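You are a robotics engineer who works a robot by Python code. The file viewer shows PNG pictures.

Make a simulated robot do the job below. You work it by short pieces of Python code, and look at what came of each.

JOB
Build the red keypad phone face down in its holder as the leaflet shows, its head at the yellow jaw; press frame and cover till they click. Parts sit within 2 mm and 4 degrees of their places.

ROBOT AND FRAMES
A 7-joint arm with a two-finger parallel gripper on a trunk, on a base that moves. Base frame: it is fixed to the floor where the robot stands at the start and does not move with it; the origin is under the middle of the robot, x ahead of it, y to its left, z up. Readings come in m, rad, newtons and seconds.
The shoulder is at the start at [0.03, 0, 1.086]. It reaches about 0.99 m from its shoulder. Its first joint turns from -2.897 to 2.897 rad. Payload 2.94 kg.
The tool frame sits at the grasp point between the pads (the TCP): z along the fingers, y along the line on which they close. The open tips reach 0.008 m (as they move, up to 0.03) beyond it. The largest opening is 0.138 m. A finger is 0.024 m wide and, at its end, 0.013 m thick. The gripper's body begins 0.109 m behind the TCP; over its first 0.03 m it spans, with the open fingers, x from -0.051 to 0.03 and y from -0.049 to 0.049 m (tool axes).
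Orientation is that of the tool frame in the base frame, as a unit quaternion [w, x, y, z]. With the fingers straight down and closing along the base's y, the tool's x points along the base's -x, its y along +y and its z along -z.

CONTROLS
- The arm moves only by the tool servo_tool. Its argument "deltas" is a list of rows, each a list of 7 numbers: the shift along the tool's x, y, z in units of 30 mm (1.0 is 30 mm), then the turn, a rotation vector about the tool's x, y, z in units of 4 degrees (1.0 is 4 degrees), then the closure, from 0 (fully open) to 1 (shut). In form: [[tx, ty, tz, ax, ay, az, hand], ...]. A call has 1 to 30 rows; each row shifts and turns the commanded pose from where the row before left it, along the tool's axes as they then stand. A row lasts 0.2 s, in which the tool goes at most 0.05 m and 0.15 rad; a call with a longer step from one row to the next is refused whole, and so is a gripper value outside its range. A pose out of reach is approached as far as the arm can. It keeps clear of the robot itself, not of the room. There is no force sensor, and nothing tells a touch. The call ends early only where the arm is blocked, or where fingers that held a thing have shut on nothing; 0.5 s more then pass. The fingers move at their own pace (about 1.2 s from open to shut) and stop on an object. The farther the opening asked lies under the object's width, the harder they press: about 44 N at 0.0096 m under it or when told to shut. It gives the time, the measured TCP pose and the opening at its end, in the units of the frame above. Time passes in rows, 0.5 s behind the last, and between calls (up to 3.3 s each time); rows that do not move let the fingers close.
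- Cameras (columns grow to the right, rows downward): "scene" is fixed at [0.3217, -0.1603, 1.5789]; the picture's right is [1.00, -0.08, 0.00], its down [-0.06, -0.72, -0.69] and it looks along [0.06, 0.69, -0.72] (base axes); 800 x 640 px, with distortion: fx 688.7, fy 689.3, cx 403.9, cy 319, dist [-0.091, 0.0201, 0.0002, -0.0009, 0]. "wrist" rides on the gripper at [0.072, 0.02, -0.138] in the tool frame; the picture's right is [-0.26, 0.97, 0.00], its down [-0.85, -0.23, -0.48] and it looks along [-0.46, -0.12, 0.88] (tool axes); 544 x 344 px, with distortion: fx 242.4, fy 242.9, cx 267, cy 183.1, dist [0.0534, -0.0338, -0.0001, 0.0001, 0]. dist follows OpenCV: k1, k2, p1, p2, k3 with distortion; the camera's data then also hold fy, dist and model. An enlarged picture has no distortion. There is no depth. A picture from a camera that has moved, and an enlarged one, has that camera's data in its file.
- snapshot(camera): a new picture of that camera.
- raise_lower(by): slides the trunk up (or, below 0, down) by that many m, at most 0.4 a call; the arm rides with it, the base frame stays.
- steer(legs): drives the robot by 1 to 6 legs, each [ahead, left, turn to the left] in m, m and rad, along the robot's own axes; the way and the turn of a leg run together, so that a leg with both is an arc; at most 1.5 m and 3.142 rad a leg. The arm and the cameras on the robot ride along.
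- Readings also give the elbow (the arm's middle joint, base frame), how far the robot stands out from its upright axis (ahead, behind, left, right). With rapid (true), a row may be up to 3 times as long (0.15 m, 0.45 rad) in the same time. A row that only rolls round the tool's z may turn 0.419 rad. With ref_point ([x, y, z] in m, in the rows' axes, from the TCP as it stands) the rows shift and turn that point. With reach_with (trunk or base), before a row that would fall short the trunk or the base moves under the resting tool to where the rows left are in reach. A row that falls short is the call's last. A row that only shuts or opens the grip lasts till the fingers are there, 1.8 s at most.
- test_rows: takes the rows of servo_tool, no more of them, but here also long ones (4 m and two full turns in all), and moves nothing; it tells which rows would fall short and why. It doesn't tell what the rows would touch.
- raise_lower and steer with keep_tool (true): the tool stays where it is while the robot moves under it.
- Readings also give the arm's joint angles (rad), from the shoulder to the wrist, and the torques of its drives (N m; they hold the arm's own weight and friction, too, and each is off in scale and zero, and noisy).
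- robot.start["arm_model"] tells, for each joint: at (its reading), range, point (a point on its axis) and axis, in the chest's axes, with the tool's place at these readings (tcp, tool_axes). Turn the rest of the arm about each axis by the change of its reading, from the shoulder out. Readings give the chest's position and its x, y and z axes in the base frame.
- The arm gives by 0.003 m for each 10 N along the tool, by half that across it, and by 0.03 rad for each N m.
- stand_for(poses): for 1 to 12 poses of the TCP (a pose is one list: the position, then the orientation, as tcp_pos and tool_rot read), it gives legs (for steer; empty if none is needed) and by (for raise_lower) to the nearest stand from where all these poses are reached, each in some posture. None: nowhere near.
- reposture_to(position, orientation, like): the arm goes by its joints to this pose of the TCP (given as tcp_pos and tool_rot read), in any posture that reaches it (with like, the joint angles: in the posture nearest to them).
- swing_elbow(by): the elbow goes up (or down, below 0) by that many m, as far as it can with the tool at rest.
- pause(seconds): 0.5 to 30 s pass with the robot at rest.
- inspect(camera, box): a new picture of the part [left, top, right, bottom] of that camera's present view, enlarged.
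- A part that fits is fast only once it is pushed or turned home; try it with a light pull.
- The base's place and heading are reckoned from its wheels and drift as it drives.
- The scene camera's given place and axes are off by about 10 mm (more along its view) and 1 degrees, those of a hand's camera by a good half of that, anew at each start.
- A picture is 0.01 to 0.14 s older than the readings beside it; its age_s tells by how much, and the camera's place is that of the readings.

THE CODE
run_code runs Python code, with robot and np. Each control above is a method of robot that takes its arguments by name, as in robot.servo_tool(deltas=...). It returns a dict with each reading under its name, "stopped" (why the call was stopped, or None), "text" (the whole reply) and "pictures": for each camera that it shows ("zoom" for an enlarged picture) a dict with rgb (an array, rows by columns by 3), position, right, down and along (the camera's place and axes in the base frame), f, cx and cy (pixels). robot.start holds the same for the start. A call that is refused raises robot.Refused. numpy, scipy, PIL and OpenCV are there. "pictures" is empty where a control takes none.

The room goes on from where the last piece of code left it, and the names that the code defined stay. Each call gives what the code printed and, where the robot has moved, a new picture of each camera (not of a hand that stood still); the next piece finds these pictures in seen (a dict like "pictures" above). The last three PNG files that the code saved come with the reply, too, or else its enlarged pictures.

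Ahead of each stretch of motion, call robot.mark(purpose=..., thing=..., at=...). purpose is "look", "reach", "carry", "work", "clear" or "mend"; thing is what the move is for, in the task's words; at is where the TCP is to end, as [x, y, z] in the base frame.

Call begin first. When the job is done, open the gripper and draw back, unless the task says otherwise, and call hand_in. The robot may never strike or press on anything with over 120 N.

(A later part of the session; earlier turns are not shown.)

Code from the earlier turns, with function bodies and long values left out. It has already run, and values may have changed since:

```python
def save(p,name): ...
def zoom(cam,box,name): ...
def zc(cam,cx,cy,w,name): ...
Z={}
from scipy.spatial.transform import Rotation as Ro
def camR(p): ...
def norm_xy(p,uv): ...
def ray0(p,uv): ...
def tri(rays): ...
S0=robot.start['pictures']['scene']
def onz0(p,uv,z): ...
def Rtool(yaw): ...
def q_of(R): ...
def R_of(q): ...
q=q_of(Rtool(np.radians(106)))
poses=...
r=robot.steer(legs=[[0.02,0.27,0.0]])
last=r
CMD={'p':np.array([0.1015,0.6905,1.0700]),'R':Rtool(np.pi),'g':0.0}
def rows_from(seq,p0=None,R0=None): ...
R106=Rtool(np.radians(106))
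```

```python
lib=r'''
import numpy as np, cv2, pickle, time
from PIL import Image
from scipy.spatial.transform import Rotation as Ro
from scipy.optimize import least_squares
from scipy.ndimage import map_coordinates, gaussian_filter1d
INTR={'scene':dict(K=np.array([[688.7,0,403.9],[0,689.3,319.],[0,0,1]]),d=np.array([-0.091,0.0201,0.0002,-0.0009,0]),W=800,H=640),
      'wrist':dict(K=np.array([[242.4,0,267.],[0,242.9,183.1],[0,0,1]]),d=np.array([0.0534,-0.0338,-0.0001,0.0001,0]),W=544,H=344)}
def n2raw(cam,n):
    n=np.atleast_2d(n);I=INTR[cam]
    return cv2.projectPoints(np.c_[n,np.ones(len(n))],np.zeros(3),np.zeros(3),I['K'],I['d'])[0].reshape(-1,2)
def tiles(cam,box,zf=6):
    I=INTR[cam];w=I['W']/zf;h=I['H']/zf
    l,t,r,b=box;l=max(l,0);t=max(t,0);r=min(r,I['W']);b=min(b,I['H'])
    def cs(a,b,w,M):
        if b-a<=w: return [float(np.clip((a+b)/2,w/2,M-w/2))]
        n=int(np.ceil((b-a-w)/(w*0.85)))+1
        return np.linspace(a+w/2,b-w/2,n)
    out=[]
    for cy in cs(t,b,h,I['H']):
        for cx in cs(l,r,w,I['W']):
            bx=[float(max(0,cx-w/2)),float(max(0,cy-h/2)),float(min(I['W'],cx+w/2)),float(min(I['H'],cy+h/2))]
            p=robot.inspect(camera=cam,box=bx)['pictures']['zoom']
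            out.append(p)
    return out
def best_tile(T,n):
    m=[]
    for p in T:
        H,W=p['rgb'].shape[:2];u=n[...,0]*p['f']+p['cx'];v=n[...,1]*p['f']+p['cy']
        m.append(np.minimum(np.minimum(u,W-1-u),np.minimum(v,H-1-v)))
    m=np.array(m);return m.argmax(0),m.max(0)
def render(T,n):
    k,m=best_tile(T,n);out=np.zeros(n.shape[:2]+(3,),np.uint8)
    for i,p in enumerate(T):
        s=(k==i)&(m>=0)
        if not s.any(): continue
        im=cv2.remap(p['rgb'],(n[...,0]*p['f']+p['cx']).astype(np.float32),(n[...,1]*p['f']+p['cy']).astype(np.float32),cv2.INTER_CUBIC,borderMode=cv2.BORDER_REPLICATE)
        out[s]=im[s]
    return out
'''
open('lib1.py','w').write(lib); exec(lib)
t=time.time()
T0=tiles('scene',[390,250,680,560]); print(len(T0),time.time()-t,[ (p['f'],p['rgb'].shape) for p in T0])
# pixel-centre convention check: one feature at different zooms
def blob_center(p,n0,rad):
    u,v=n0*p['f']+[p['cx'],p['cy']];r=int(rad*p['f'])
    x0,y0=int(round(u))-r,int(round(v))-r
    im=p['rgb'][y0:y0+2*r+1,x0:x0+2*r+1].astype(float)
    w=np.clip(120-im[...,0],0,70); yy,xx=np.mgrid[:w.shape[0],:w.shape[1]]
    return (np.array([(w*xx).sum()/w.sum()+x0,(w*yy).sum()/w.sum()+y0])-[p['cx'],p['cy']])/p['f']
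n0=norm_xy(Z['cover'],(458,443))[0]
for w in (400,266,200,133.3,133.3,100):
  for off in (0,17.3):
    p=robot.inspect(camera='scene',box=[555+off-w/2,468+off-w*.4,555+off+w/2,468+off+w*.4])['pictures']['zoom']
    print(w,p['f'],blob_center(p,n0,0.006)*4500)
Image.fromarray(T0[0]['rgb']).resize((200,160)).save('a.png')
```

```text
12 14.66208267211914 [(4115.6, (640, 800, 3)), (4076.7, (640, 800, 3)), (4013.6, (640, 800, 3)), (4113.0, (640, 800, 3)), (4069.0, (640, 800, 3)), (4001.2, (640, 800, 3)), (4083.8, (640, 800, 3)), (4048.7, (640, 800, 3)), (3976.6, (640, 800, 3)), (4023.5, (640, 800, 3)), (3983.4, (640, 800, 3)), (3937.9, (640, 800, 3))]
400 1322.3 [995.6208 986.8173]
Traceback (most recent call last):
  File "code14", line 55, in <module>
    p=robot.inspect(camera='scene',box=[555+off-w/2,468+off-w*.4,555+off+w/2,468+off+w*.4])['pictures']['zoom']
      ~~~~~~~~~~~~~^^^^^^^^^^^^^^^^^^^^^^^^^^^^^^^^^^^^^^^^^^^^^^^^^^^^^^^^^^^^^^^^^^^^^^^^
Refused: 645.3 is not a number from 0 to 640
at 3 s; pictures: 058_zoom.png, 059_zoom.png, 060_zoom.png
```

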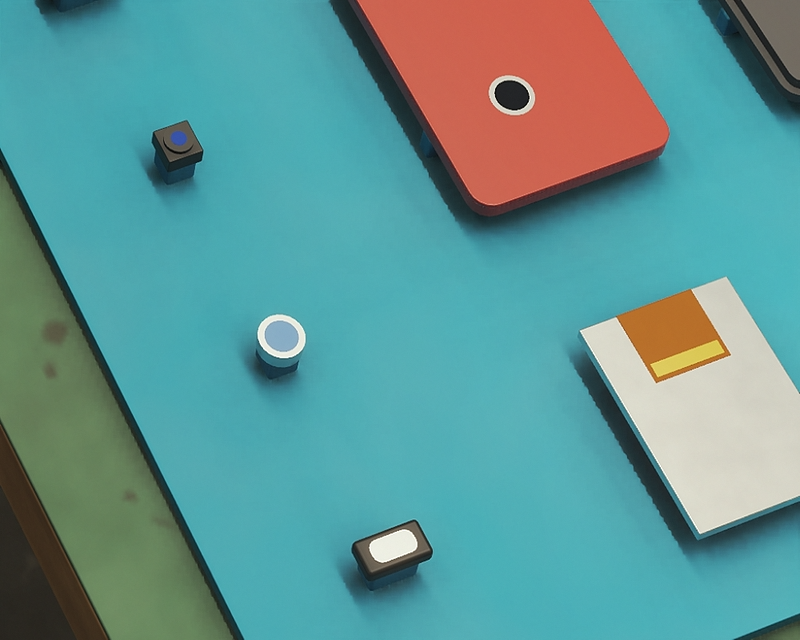

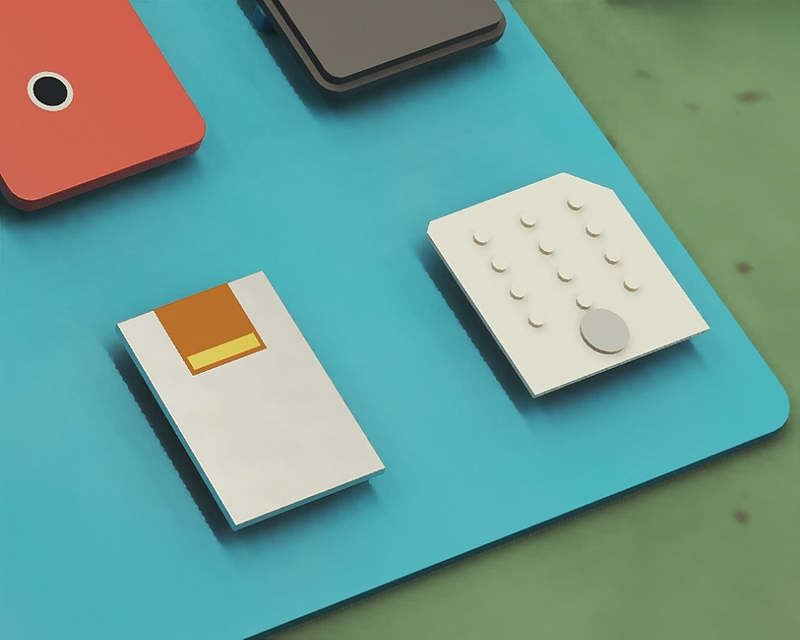

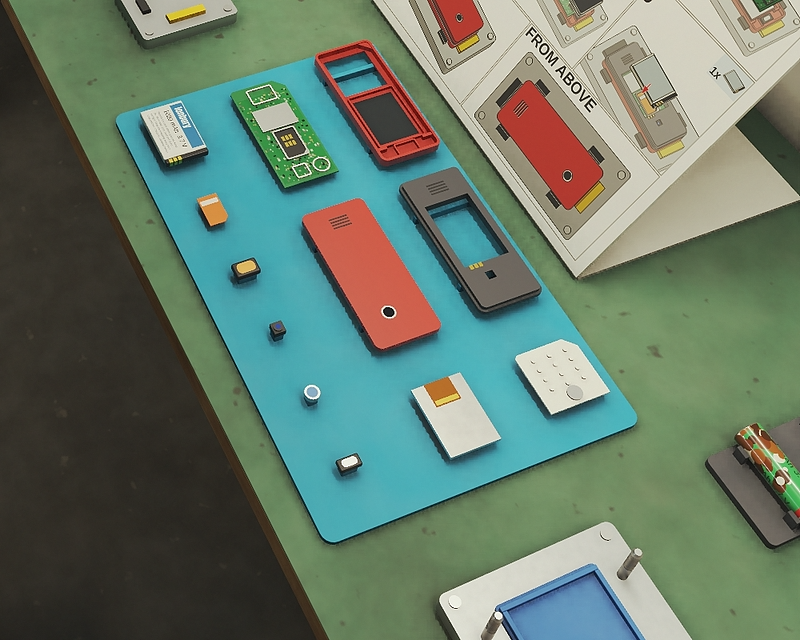

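```python
for w in (360,266,200,133.3,100):
  for off in (0,-17.3):
    p=robot.inspect(camera='scene',box=[555+off-w/2,468+off-w*.4,555+off+w/2,468+off+w*.4])['pictures']['zoom']
    print(w,p['f'],blob_center(p,n0,0.006)*4500)
lib=r'''
from scipy.spatial.transform import Slerp
LOG=[]
def g_of(w): return float(np.clip(1-w/0.138,0,1))
def path(wps,R1=None,g1=None,step=0.035,astep=0.11,blend=0.03,gwin=(0,1),rwin=(0,1),nmin=2):
    P=[CMD['p']]+[np.array(w,float) for w in wps]
    R0=CMD['R'];R1=R0 if R1 is None else R1;g0=CMD['g'];g1=g0 if g1 is None else g1
    pts=[P[0]]
    for i in range(1,len(P)-1):
        a,b,c=P[i-1],P[i],P[i+1];la=np.linalg.norm(b-a);lc=np.linalg.norm(c-b)
        s=b+(a-b)/la*min(blend,la*.5);e=b+(c-b)/lc*min(blend,lc*.5)
        for t in np.linspace(0,1,12): pts.append((1-t)**2*s+2*t*(1-t)*b+t*t*e)
    pts.append(P[-1]);pts=np.array(pts)
    L=np.r_[0,np.cumsum(np.linalg.norm(np.diff(pts,axis=0),axis=1))]
    rv=Ro.from_matrix(R0.T@R1).as_rotvec()
    n=int(max(nmin,np.ceil(1.57*L[-1]/step),np.ceil(1.57*np.linalg.norm(rv)/astep/(rwin[1]-rwin[0]))))
    n=min(n,30);seq=[]
    for k in range(1,n+1):
        s=(1-np.cos(np.pi*k/n))/2
        p=np.array([np.interp(s*L[-1],L,pts[:,j]) for j in range(3)]) if L[-1]>1e-9 else P[-1]
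        sr=np.clip((s-rwin[0])/(rwin[1]-rwin[0]),0,1)
        g=g1 if s>gwin[0] else g0
        seq.append((p,R0@Ro.from_rotvec(rv*sr).as_matrix(),g))
    return seq
def run(seq,quiet=False):
    global last
    r=robot.servo_tool(deltas=rows_from(seq));last=r
    CMD['p'],CMD['R'],CMD['g']=seq[-1]
    LOG.append((dict(CMD),{k:v for k,v in r.items() if k!='pictures'}))
    dR=Ro.from_matrix(R_of(r['tool_rot'])@CMD['R'].T).as_rotvec()
    print('t',r['time'],'stopped',r['stopped'],'cmd',CMD['p']*1000,'read-cmd mm',((np.array(r['tcp_pos'])-CMD['p'])*1000).round(2),'mrad',(dR*1000).round(1),'w',r['gripper_width'])
    if not quiet: print(' q',r['joint angles'],'tau',r['joint torques'],'chest',r['chest position'])
    if r['stopped']: print(r['text'])
    return r
'''
open('lib2.py','w').write(lib); exec(lib)
robot.mark(purpose='reach',thing='red front shell',at=[0.43,0.63,0.96])
seq=path([[0.43,0.63,0.96]],R106,g_of(0.075))
print(len(seq),robot.test_rows(deltas=rows_from(seq))['text'])
r=run(seq)
print(r['pictures'].keys())
```

```text
360 1474.3 [996.2038 986.6016]
360 1481.5 [995.8417 986.8456]
266 2004.8 [996.5894 987.0085]
266 2016.5 [996.4633 987.246 ]
200 2672.6 [996.6544 987.3602]
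200 2687.9 [996.4952 987.2192]
133.3 4017.3 [997.0588 987.4259]
133.3 4042.4 [997.0643 987.6599]
100 5359.2 [997.003  987.6929]
100 5387.0 [996.4709 987.6618]
19 every row is in reach
t 7.2 stopped None cmd [430. 630. 960.] read-cmd mm [ 0.8  1.6 -1.1] mrad [ 0.4 -2.8 -1.1] w 0.0742
 q [-0.52, 0.545, 0.335, 1.585, -0.201, 1.044, 2.206] tau [-0.15, -16.35, 0.89, -9.13, -0.11, -0.16, -0.05] chest [0.019, 0.2655, 1.0863]
dict_keys([])
at 7 s; pictures: scene, wrist, 068_zoom.png, 069_zoom.png, 070_zoom.png
```

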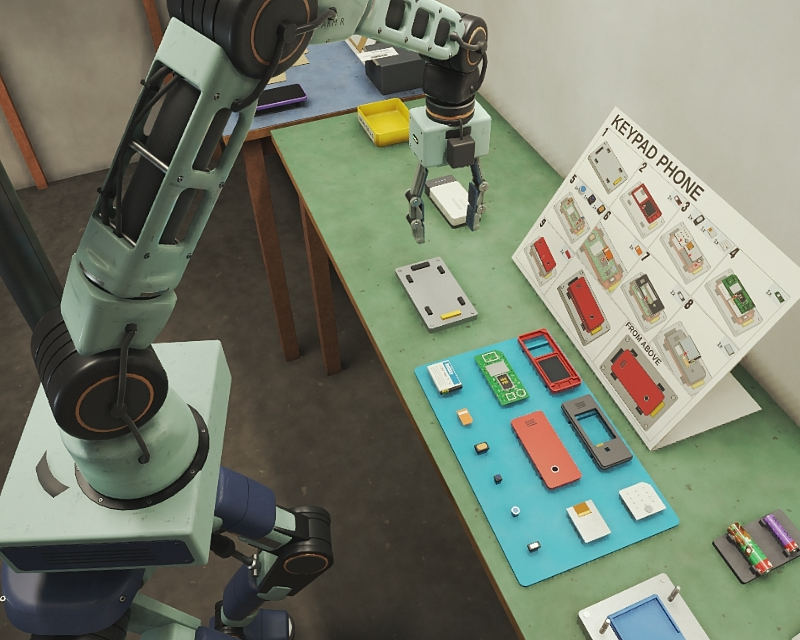

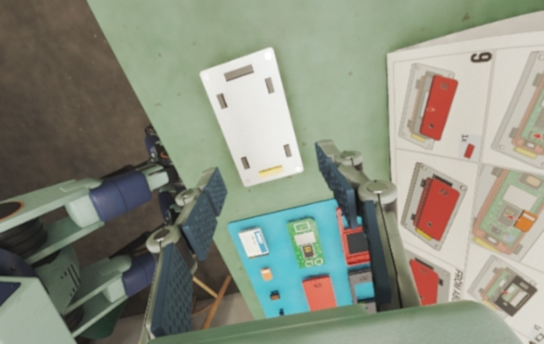

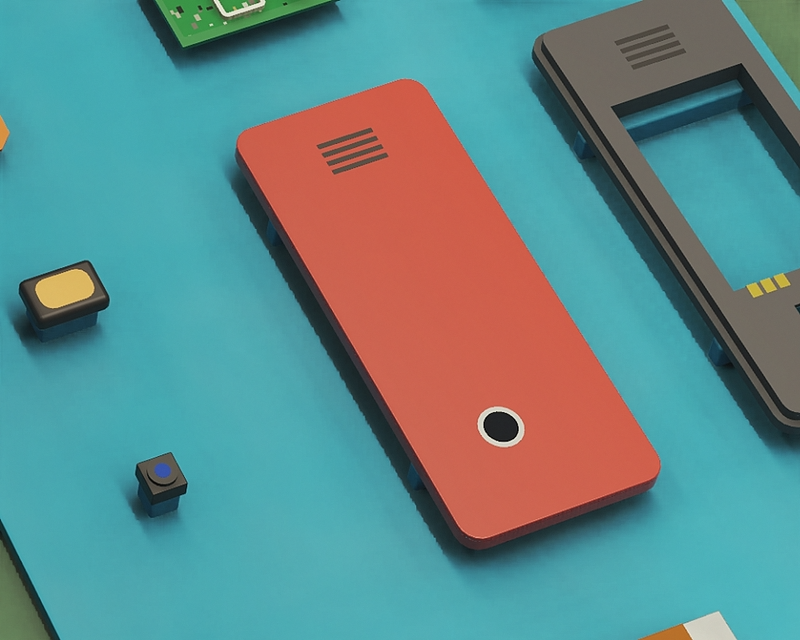

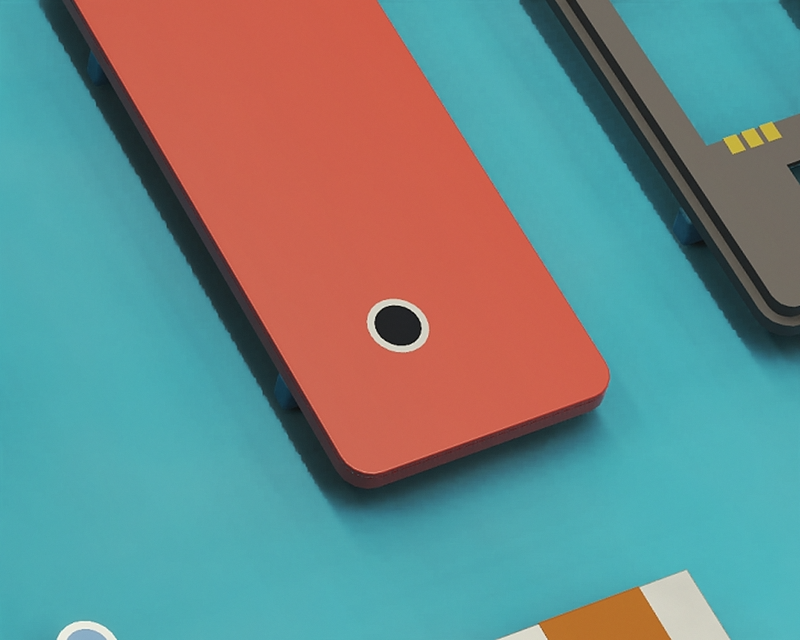

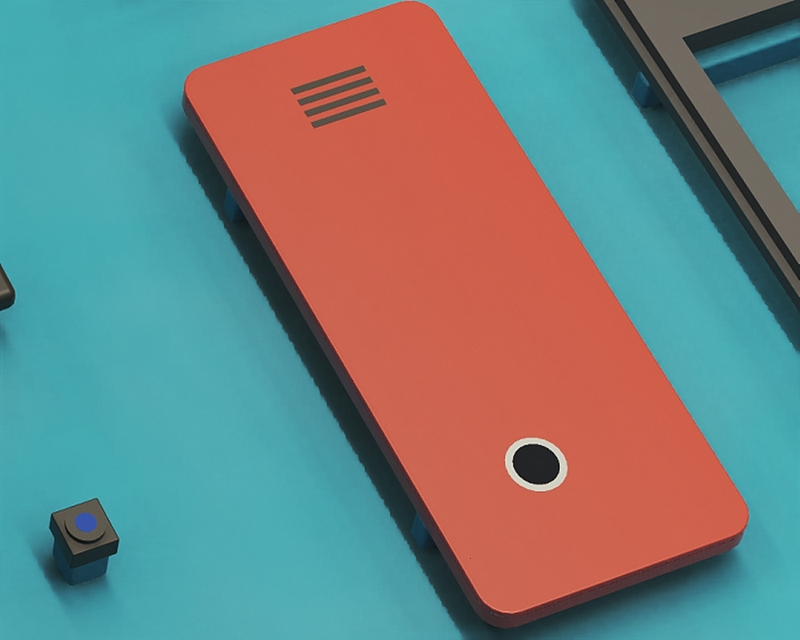

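```python
_tiles=tiles
def tiles(cam,box,zf=6):
    T=_tiles(cam,box,zf)
    for p in T: p['cx']-=0.5;p['cy']-=0.5
    return T
for p in T0: p['cx']-=0.5;p['cy']-=0.5
V={'S0':dict(cam='scene',T=T0,stop=None)}
STOP={}
def new_stop(name):
    STOP[name]=dict(p=CMD['p'].copy(),R=CMD['R'].copy(),g=CMD['g'],rd={k:v for k,v in last.items() if k!='pictures'})
new_stop('s1')
V['W_s1']=dict(cam='wrist',T=tiles('wrist',[180,40,380,320]),stop='s1')
V['S_s1']=dict(cam='scene',T=tiles('scene',[395,90,500,250]),stop='s1')
def mosaic(T,box=None,maxdim=1400):
    if box is None:
        box=[min(-p['cx']/p['f'] for p in T),min(-p['cy']/p['f'] for p in T),max((p['rgb'].shape[1]-p['cx'])/p['f'] for p in T),max((p['rgb'].shape[0]-p['cy'])/p['f'] for p in T)]
    f=maxdim/max(box[2]-box[0],box[3]-box[1])
    W=int((box[2]-box[0])*f);H=int((box[3]-box[1])*f)
    yy,xx=np.mgrid[:H,:W];n=np.dstack([xx/f+box[0],yy/f+box[1]])
    return dict(rgb=render(T,n),f=f,cx=-box[0]*f,cy=-box[1]*f)
M1=mosaic(V['W_s1']['T'],maxdim=1700);save(M1,'a.png')
M2=mosaic(V['S_s1']['T'],maxdim=1200);save(M2,'b.png')
print({k:v for k,v in V['W_s1']['T'][0].items() if k!='rgb'})
print(M1['rgb'].shape,M2['rgb'].shape)
```

```text
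{'position': array([0.4299, 0.7084, 1.0984]), 'right': array([0.9999, 0.0141, 0.002 ]), 'down': array([ 0.0114, -0.8802,  0.4743]), 'along': array([ 0.0084, -0.4743, -0.8803]), 'f': 1470.1, 'cx': 521.3, 'cy': 855.9, 'age_s': 0.109}
(1700, 1218, 3) (1200, 1006, 3)
at 7 s; pictures: a.png, b.png
```

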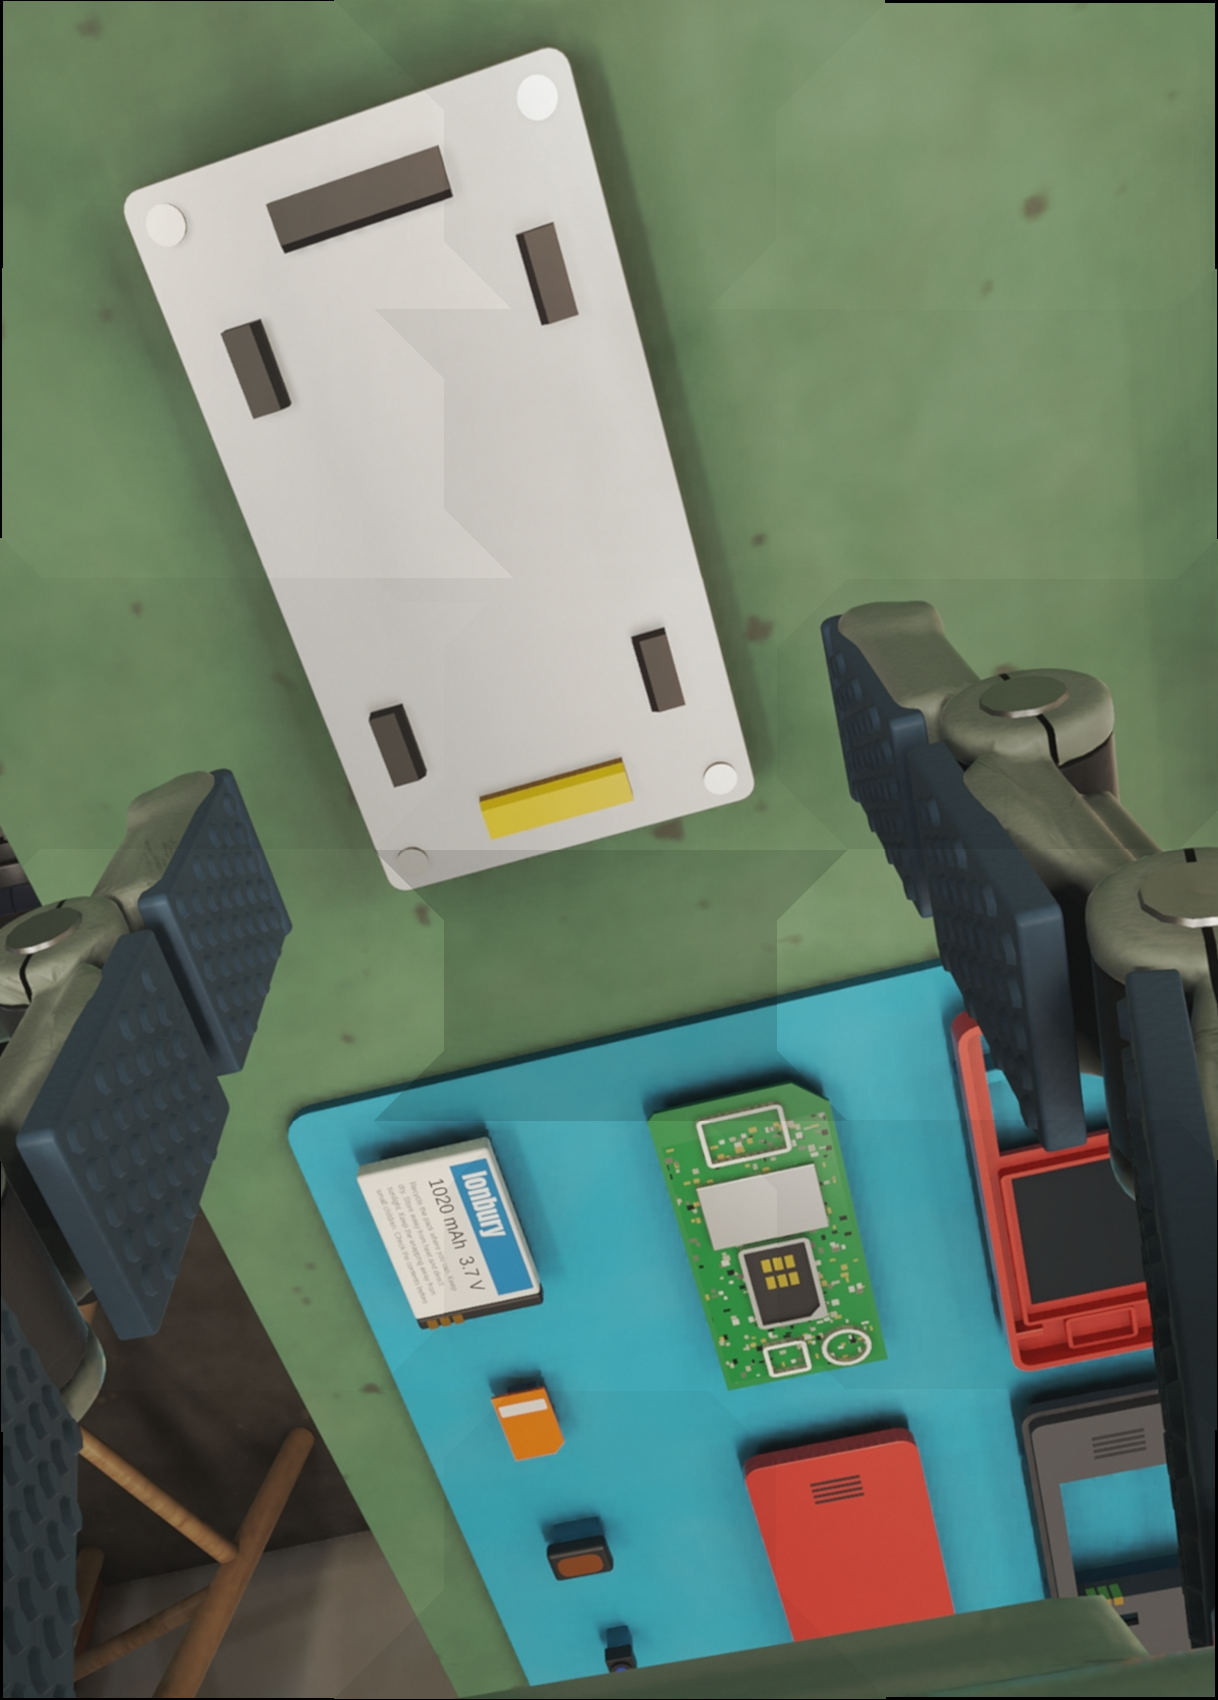

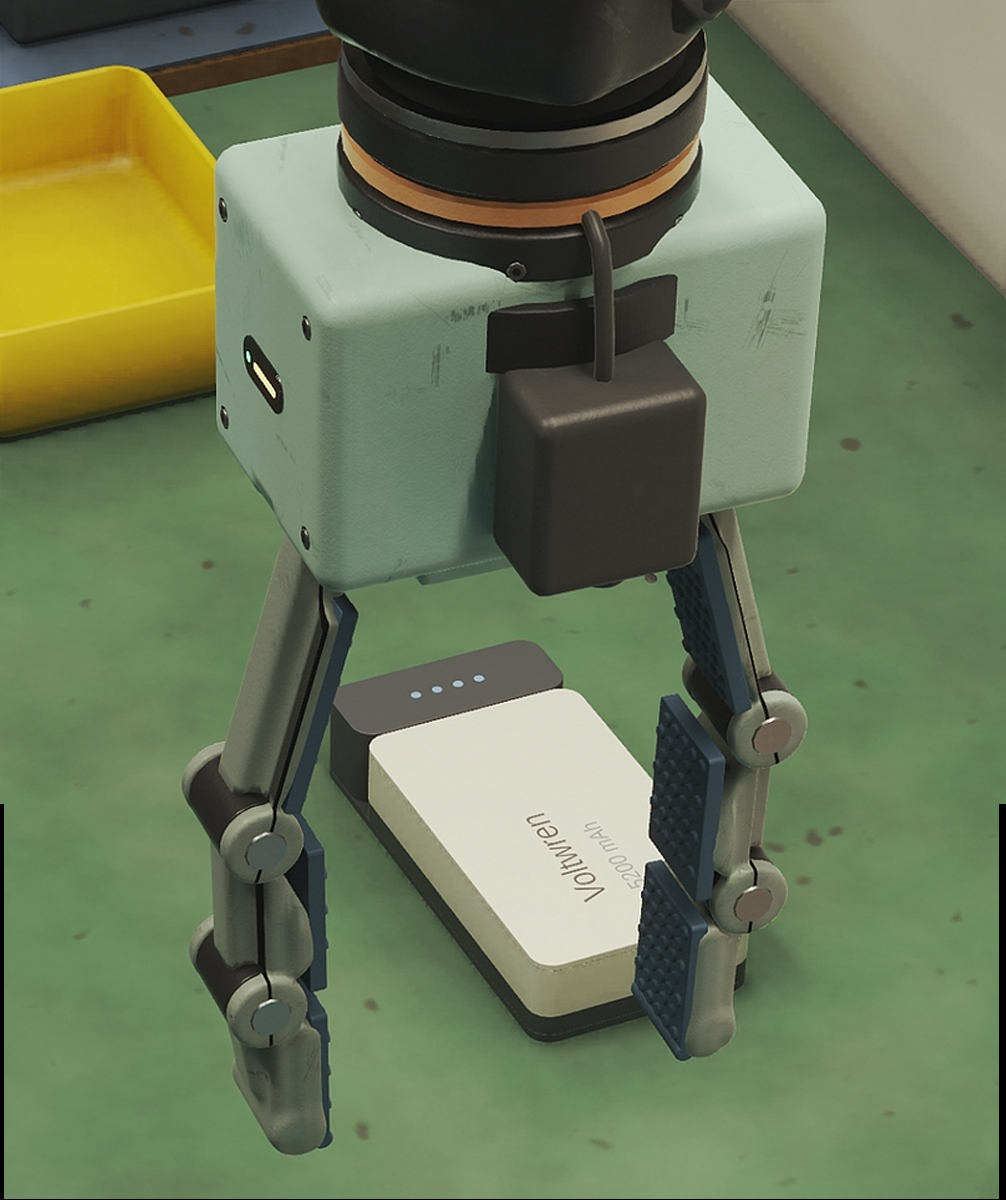

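```python
for p in Z.values(): p['cx']-=0.5;p['cy']-=0.5
lib=r'''
def Ex(v): return Ro.from_rotvec(v).as_matrix()
def Rz(a): c,s=np.cos(a),np.sin(a);return np.array([[c,-s,0],[s,c,0],[0,0,1.]])
def gpose(P,stop):
    d=P['g:'+stop];s=STOP[stop];return Ex(d[3:]*1e-3)@s['R'],s['p']*1000+d[:3]
def campose(P,v):
    if v['cam']=='scene':
        d=P['sc'];return Ex(d[3:]*1e-3)@SC_R,SC_P+d[:3]
    R,p=gpose(P,v['stop']);d=P['he']
    return R@Ex(d[3:]*1e-3)@HE_R,p+R@(HE_P+d[:3])
def proj(C,X):
    Y=(np.asarray(X)-C[1])@C[0];return Y[...,:2]/Y[...,2:]
def rayn(C,n):
    d=C[0]@np.array([n[0],n[1],1.]);return C[1],d/np.linalg.norm(d)
def nn(p,uv): return (np.array(uv,float)-[p['cx'],p['cy']])/p['f']
def onz(C,n,z):
    o,d=rayn(C,n);return o+d*(z-o[2])/d[2]
'''
open('lib3.py','w').write(lib); exec(lib)
SC_R=camR(S0);SC_P=np.array(S0['position'])*1000
# nominal hand-eye from the given camera data
hs=[]
for rd,pp in [(robot.start,robot.start['pictures']['wrist']),(STOP['s1']['rd'],V['W_s1']['T'][0])]:
    Rg=R_of(rd['tool_rot']);hs.append((Rg.T@camR(pp),Rg.T@(pp['position']-np.array(rd['tcp_pos']))*1000));print(hs[-1][0].T,hs[-1][1])
HE_R=Ro.from_matrix([h[0] for h in hs]).mean().as_matrix();HE_P=np.array([72.,20,-138])
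P={'sc':np.zeros(6),'he':np.zeros(6),'g:s1':np.zeros(6)}
pk=[('holder',(135,151),(165,225)),('holder',(412,75),(537,97)),('holder',(369,549),(412,860)),('holder',(665,457),(720,778)),
('board',(416,542),(729,1389)),('board',(638,474),(887,1358)),('board',(361,102),(791,1084)),('board',(418,120),(828,1101)),
('batt',(410,447),(492,1396)),('batt',(490,423),(546,1388)),('batt',(470,559),(516,1461)),('small1',(317,160),(581,1565))]
def res(x,show=False):
    P['sc']=x[:6];P['he']=x[6:12];Cs=campose(P,V['S0']);Cw=campose(P,V['W_s1']);out=[];Xs=[]
    for k,a,b in pk:
        X,_=tri([rayn(Cs,nn(Z[k],a)),rayn(Cw,nn(M1,b))]);Xs.append(X)
        out+=list((proj(Cs,X)-nn(Z[k],a))*4500)+list((proj(Cw,X)-nn(M1,b))*1450)
    Xs=np.array(Xs)
    for s in (slice(0,4),slice(4,8)): out+=list((Xs[s,2]-Xs[s,2].mean())/0.2)
    if show: print(Xs,np.abs(out).max())
    return np.r_[out,x[:3]/12,x[3:6]/15,x[6:9]/4,x[9:12]/7]
s=least_squares(res,np.zeros(12));print(s.x);res(s.x,True)
```

```text
[[-0.262   0.9651  0.0009]
 [-0.8489 -0.23   -0.4758]
 [-0.459  -0.1255  0.8795]] [  73.6      21.4778 -138.8573]
[[-0.2611  0.9653  0.0008]
 [-0.8497 -0.2294 -0.4747]
 [-0.458  -0.1246  0.8802]] [  74.0397   20.6161 -139.4718]
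[-1.353   0.2394 -3.5756  1.436  11.3564 10.8016 -0.066   0.1356 -0.3984 -0.6456  4.1674  1.9452]
[[364.7718 679.9016 812.4582]
 [430.2032 700.876  812.0507]
 [405.3241 552.9506 811.8176]
 [470.7563 573.8037 812.5787]
 [486.3317 393.8819 812.3178]
 [527.3585 405.529  811.9618]
 [493.3808 494.3966 812.1072]
 [502.9501 489.3331 811.8724]
 [422.7293 389.5881 811.6129]
 [437.0895 393.2351 811.9867]
 [429.5929 365.3415 812.4226]
 [448.2837 327.7021 816.6128]] 2.043226792041537
at 7 s; pictures: none, as the robot has not moved
```

```python
Cs=campose(P,V['S0']);Cw=campose(P,V['W_s1'])
def loc(C,p,pts,z,c,yaw):
    return np.array([(Rz(yaw).T@(onz(C,nn(p,u),z)-np.r_[c[:2],z]))[:2] for u in pts])
def frame4(C,p,pts,z):
    X=np.array([onz(C,nn(p,u),z) for u in pts]) # FL FR HR HL
    d=(X[0]-X[3])+(X[1]-X[2]);return X.mean(0),np.arctan2(d[1],d[0])-np.pi/2
def show(n,C,p,z,ref,groups):
    c,y=frame4(C,p,ref,z);print('==',n,c.round(1),np.degrees(y).round(2),loc(C,p,ref,z,c,y).round(1).tolist())
    for k,(dz,pts) in groups.items(): print('  ',k,loc(C,p,pts,z+dz,c,y).round(1).tolist())
    return c,y
F={}
F['holder']=show('holder',Cw,M1,812.2,[(165,225),(537,97),(720,778),(412,860)],{'plate':(-1,[(340,120),(660,410),(580,843),(257,545)]),
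 'foot':(3,[(267,205),(438,146),(450,188),(281,244)]),'footin':(1,[(285,252),(452,196)]),'LF':(3,[(221,334),(248,324),(281,409),(254,418)]),'LFin':(1,[(261,320),(291,404)]),'yel':(3,[(483,811),(625,771),(633,799),(492,838)])})
for a,b in [((215,124),(267,205)),((344,91),(438,146)),((447,504),(492,838)),((582,465),(633,799))]: print(tri([rayn(Cs,nn(Z['holder'],a)),rayn(Cw,nn(M1,b))]))
for a,b in [((304,319),(1012,1181)),((418,492),(1036,1305))]: print('scr',tri([rayn(Cs,nn(Z['shell'],a)),rayn(Cw,nn(M1,b))]))
for a,b in [((229,188),(1061,1482))]: print('fr',tri([rayn(Cs,nn(Z['frame'],a)),rayn(Cw,nn(M1,b))]))
for a,b in [((293,137),(837,1489))]: print('cov',tri([rayn(Cs,nn(Z['cover'],a)),rayn(Cw,nn(M1,b))]))
for a,b in [((299,60),(450,1165)),((393,237),(500,1295)),((439,224),(533,1289))]: print('bat',tri([rayn(Cs,nn(Z['batt'],a)),rayn(Cw,nn(M1,b))]))
F['shell']=show('shell',Cs,Z['shell'],812,[(304,319),(459,273),(577,444),(418,492)],{'rimout':(5.5,[(255,88),(515,270),(550,525),(280,342)]),'rimin':(5.5,[(255,96),(503,272),(545,517),(292,340)]),'ear':(2,[(472,490),(558,464),(585,503)]),'earin':(2,[(478,492),(554,469),(578,504)]),'dispout':(2,[(284,297),(462,244),(607,443)]),'dispin':(2,[(292,301),(461,252),(598,444),(418,505)])})
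F['board']=show('board',Cs,Z['board'],812.1,[(191,161),(426,133),(638,474),(416,542)],{})
c,y=frame4(Cs,Z['board'],[(191,161),(418,120),(638,474),(416,542)],812.1)
print(np.degrees(y));c=(onz(Cs,nn(Z['board'],(416,542)),812.1)+onz(Cs,nn(Z['board'],(638,474)),812.1))/2+Rz(y)@[0,47.5,0];F['board']=(c,y);print(c)
for k,(dz,pts) in {'out':(0,[(191,161),(197,149),(361,102),(418,120),(638,474),(416,542)]),'shield':(1.2,[(278,232),(423,190),(472,269),(326,314)]),'sim':(1,[(361,313),(452,285),(518,399),(428,427)]),'simin':(1,[(370,316),(448,292),(503,383),(497,400),(432,420)]),'spk':(1.5,[(253,148),(355,117),(387,173),(284,204)]),'cam':(1.5,[(444,456),(502,439),(527,486),(470,504)]),'mot':(1.5,[(566,445),(529,445),(604,445)])}.items(): print(k,loc(Cs,Z['board'],pts,812.1+dz,c,y).round(1).tolist())
F['sim']=show('sim',Cs,Z['batt'],812,[(410,447),(490,423),(551,535),(470,559)],{'ch':(0,[(540,517),(531,540)]),'lab':(0,[(424,462),(493,440),(501,457),(432,479)])})
F['batt']=show('batt',Cs,Z['batt'],816.5,[(176,90),(346,39),(458,248),(286,301)],{'blue':(0,[(299,60),(345,47),(439,224),(393,237)]),'blk':(0,[(280,286),(451,234)])})
F['disp']=show('disp',Cs,Z['disp'],813.5,[(75,303),(237,245),(373,463),(207,527)],{'or':(0,[(116,289),(197,258),(242,330),(160,361)]),'ye':(0,[(153,341),(228,313),(236,327),(162,355)])})
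F['key']=show('key',Cs,Z['disp'],813.5,[(413,192),(605,123),(732,307),(538,381)],{'ch':(0,[(420,201),(423,189),(572,135),(626,154)]),'dot':(0.7,[(615,310),(590,310),(479,207),(531,188),(584,168),(540,299),(646,259)])})
F['frame']=show('frame',Cs,Z['frame'],817,[(229,188),(386,136),(538,352),(376,408)],{'top':(0,[(240,68),(498,262),(552,523),(292,330)]),'hole':(0,[(449,427),(476,417),(493,442),(466,451)])})
F['cover']=show('cover',Cs,Z['cover'],816,[(156,116),(362,50),(643,497),(423,577)],{'lens':(0,[(458,443),(432,443),(439,443)]),'gr':(0,[(253,131),(314,111),(333,143),(273,164)])})
F['spk']=show('spk',Cs,Z['small1'],816,[(239,150),(357,111),(393,176),(274,216)],{'pad':(0,[(317,160)])})
F['cam']=show('cam',Cs,Z['small1'],815,[(435,455),(494,434),(522,485),(463,505)],{'pad':(1.5,[(480,465),(455,465),(466,465)])})
F['ear']=show('ear',Cs,Z['small2'],814.5,[(418,486),(527,444),(556,495),(447,537)],{'pad':(0,[(489,490)])})
print(onz(Cs,nn(Z['small2'],(304,142)),815),loc(Cs,Z['small2'],[(264,142),(343,142),(276,142)],815,onz(Cs,nn(Z['small2'],(304,142)),815),0))
```

```text
== holder [417.8 626.9 812.2] 17.72 [[-34.4, 66.6], [34.4, 66.7], [34.3, -66.9], [-34.3, -66.4]]
   plate [[0.9, 73.2], [41.4, 9.9], [1.7, -73.6], [-40.7, 8.0]]
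   foot [[-15.4, 64.5], [16.1, 64.5], [16.0, 57.7], [-15.4, 57.9]]
   footin [[-15.6, 56.3], [15.7, 56.3]]
   LF [[-31.3, 46.9], [-26.0, 47.1], [-25.8, 31.4], [-31.2, 31.4]]
   LFin [[-23.9, 46.9], [-24.1, 31.5]]
   yel [[-15.4, -58.3], [15.8, -58.1], [15.7, -64.8], [-15.5, -64.9]]
(array([383.4388, 683.6646, 815.8359]), [np.float64(0.147228022838373), np.float64(0.14722802283839004)])
(array([413.5224, 693.2198, 815.165 ]), [np.float64(0.08323145775104598), np.float64(0.08323145775113017)])
(array([422.6636, 560.6731, 815.9183]), [np.float64(0.11547105393341237), np.float64(0.11547105393344512)])
(array([452.3724, 570.0662, 815.5295]), [np.float64(0.04266398430993341), np.float64(0.04266398430996688)])
scr (array([550.0416, 466.7756, 813.2012]), [np.float64(0.035625422916127476), np.float64(0.03562542291590842)])
scr (array([562.5903, 425.9056, 812.8425]), [np.float64(0.45645893895951434), np.float64(0.4564589389594029)])
fr (array([579.0469, 365.3176, 817.5855]), [np.float64(0.03170547041112822), np.float64(0.031705470410949586)])
cov (array([518.5646, 359.2585, 815.6423]), [np.float64(0.05361933681636304), np.float64(0.05361933681634438)])
bat (array([412.7237, 472.6545, 816.5945]), [np.float64(0.018896309678272185), np.float64(0.01889630967818706)])
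bat (array([424.7727, 431.0275, 816.6573]), [np.float64(0.11791261609106075), np.float64(0.11791261609107978)])
bat (array([433.1386, 433.2194, 816.7042]), [np.float64(0.09121633064469709), np.float64(0.09121633064468126)])
== shell [571.8 451.4 812. ] 16.09 [[-16.0, 21.7], [16.0, 21.5], [16.0, -21.8], [-16.0, -21.4]]
   rimout [[-0.6, 72.0], [22.8, 14.6], [-0.7, -39.7], [-25.4, 14.5]]
   rimin [[-1.5, 70.2], [20.5, 14.9], [-0.6, -37.8], [-23.2, 14.1]]
   ear [[-7.8, -25.7], [9.4, -25.9], [9.4, -35.3]]
   earin [[-7.0, -26.5], [8.1, -26.6], [8.2, -35.1]]
   dispout [[-17.9, 26.3], [18.8, 26.1], [20.0, -24.7]]
   dispin [[-17.0, 24.9], [17.7, 24.4], [18.3, -24.4], [-18.4, -25.3]]
== board [494.4 442.  812.1] 16.37 [[-21.6, 48.7], [21.6, 39.4], [21.2, -44.4], [-21.2, -43.8]]
16.36311552925373
[493.4843 445.3124 812.1   ]
out [[-21.6, 45.3], [-19.4, 47.6], [13.7, 47.1], [21.6, 39.4], [21.2, -47.8], [-21.2, -47.2]]
shield [[-14.4, 23.4], [14.4, 23.0], [14.4, 3.1], [-14.5, 3.1]]
sim [[-8.5, 1.2], [9.5, 1.2], [8.8, -26.2], [-8.7, -26.1]]
simin [[-7.3, 0.0], [8.1, -0.0], [8.0, -22.1], [5.3, -25.1], [-7.4, -25.0]]
spk [[-10.3, 43.0], [10.4, 43.1], [10.0, 28.8], [-10.7, 28.8]]
cam [[-9.1, -33.2], [2.0, -33.5], [1.4, -44.2], [-9.6, -44.2]]
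mot [[11.8, -38.6], [5.8, -36.3], [18.0, -41.0]]
== sim [433.4 379.4 812. ] 16.72 [[-7.4, 12.6], [7.4, 12.2], [7.3, -12.7], [-7.3, -12.2]]
   ch [[7.2, -8.6], [3.8, -12.4]]
   lab [[-6.4, 8.9], [6.4, 8.8], [6.2, 5.0], [-6.6, 5.1]]
== batt [413.  447.7 816.5] 16.21 [[-16.6, 25.4], [16.6, 25.6], [16.3, -25.5], [-16.3, -25.6]]
   blue [[6.7, 24.1], [15.7, 23.9], [15.3, -19.4], [6.6, -19.2]]
   blk [[-16.0, -22.2], [16.4, -22.2]]
== disp [561.6 213.2 813.5] 16.35 [[-17.5, 24.0], [17.5, 23.7], [17.5, -23.8], [-17.5, -23.8]]
   or [[-8.8, 23.8], [9.0, 24.0], [9.1, 7.9], [-8.6, 7.9]]
   ye [[-7.8, 11.9], [8.5, 11.9], [8.3, 8.9], [-7.6, 8.8]]
== key [635.1 235.  813.5] 16.07 [[-21.6, 21.1], [21.6, 20.9], [21.4, -20.9], [-21.4, -21.1]]
   ch [[-21.4, 18.9], [-19.5, 21.0], [14.1, 20.9], [21.5, 13.7]]
   dot [[0.0, -14.0], [-4.4, -12.3], [-11.9, 13.6], [-0.3, 13.6], [11.8, 13.7], [-11.9, -7.1], [11.7, -7.0]]
== frame [603.2 345.3 817. ] 16.42 [[-17.1, 26.4], [17.1, 26.3], [17.1, -26.4], [-17.1, -26.2]]
   top [[-0.6, 50.5], [21.2, -6.5], [-0.6, -58.6], [-22.6, -5.9]]
   hole [[-6.9, -34.5], [-1.2, -34.4], [-1.2, -40.1], [-6.8, -40.0]]
== cover [530.1 318.9 816. ] 16.21 [[-23.6, 56.3], [23.6, 56.1], [23.7, -56.1], [-23.7, -56.4]]
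   lens [[-3.4, -33.2], [-8.1, -31.4], [-6.9, -31.9]]
   gr [[-6.8, 46.0], [7.1, 46.0], [7.0, 37.5], [-6.7, 37.3]]
== spk [448.  327.6 816. ] 16.78 [[-8.6, 5.5], [8.6, 5.4], [8.6, -5.5], [-8.6, -5.4]]
   pad [[0.3, 0.4]]
== cam [461.9 281.3 815. ] 17.33 [[-4.2, 3.9], [4.2, 3.9], [4.1, -4.0], [-4.1, -3.8]]
   pad [[-0.0, -0.2], [-3.0, 1.0], [-1.7, 0.4]]
== ear [489.5 187.3 814.5] 18.09 [[-7.4, 3.7], [7.4, 3.3], [7.4, -3.7], [-7.4, -3.3]]
   pad [[0.2, -0.0]]
[475.8846 233.9936 815.    ] [[-4.9788  0.3871]
 [ 4.8536 -0.3773]
 [-3.4851  0.2709]]
at 7 s; pictures: none, as the robot has not moved
```

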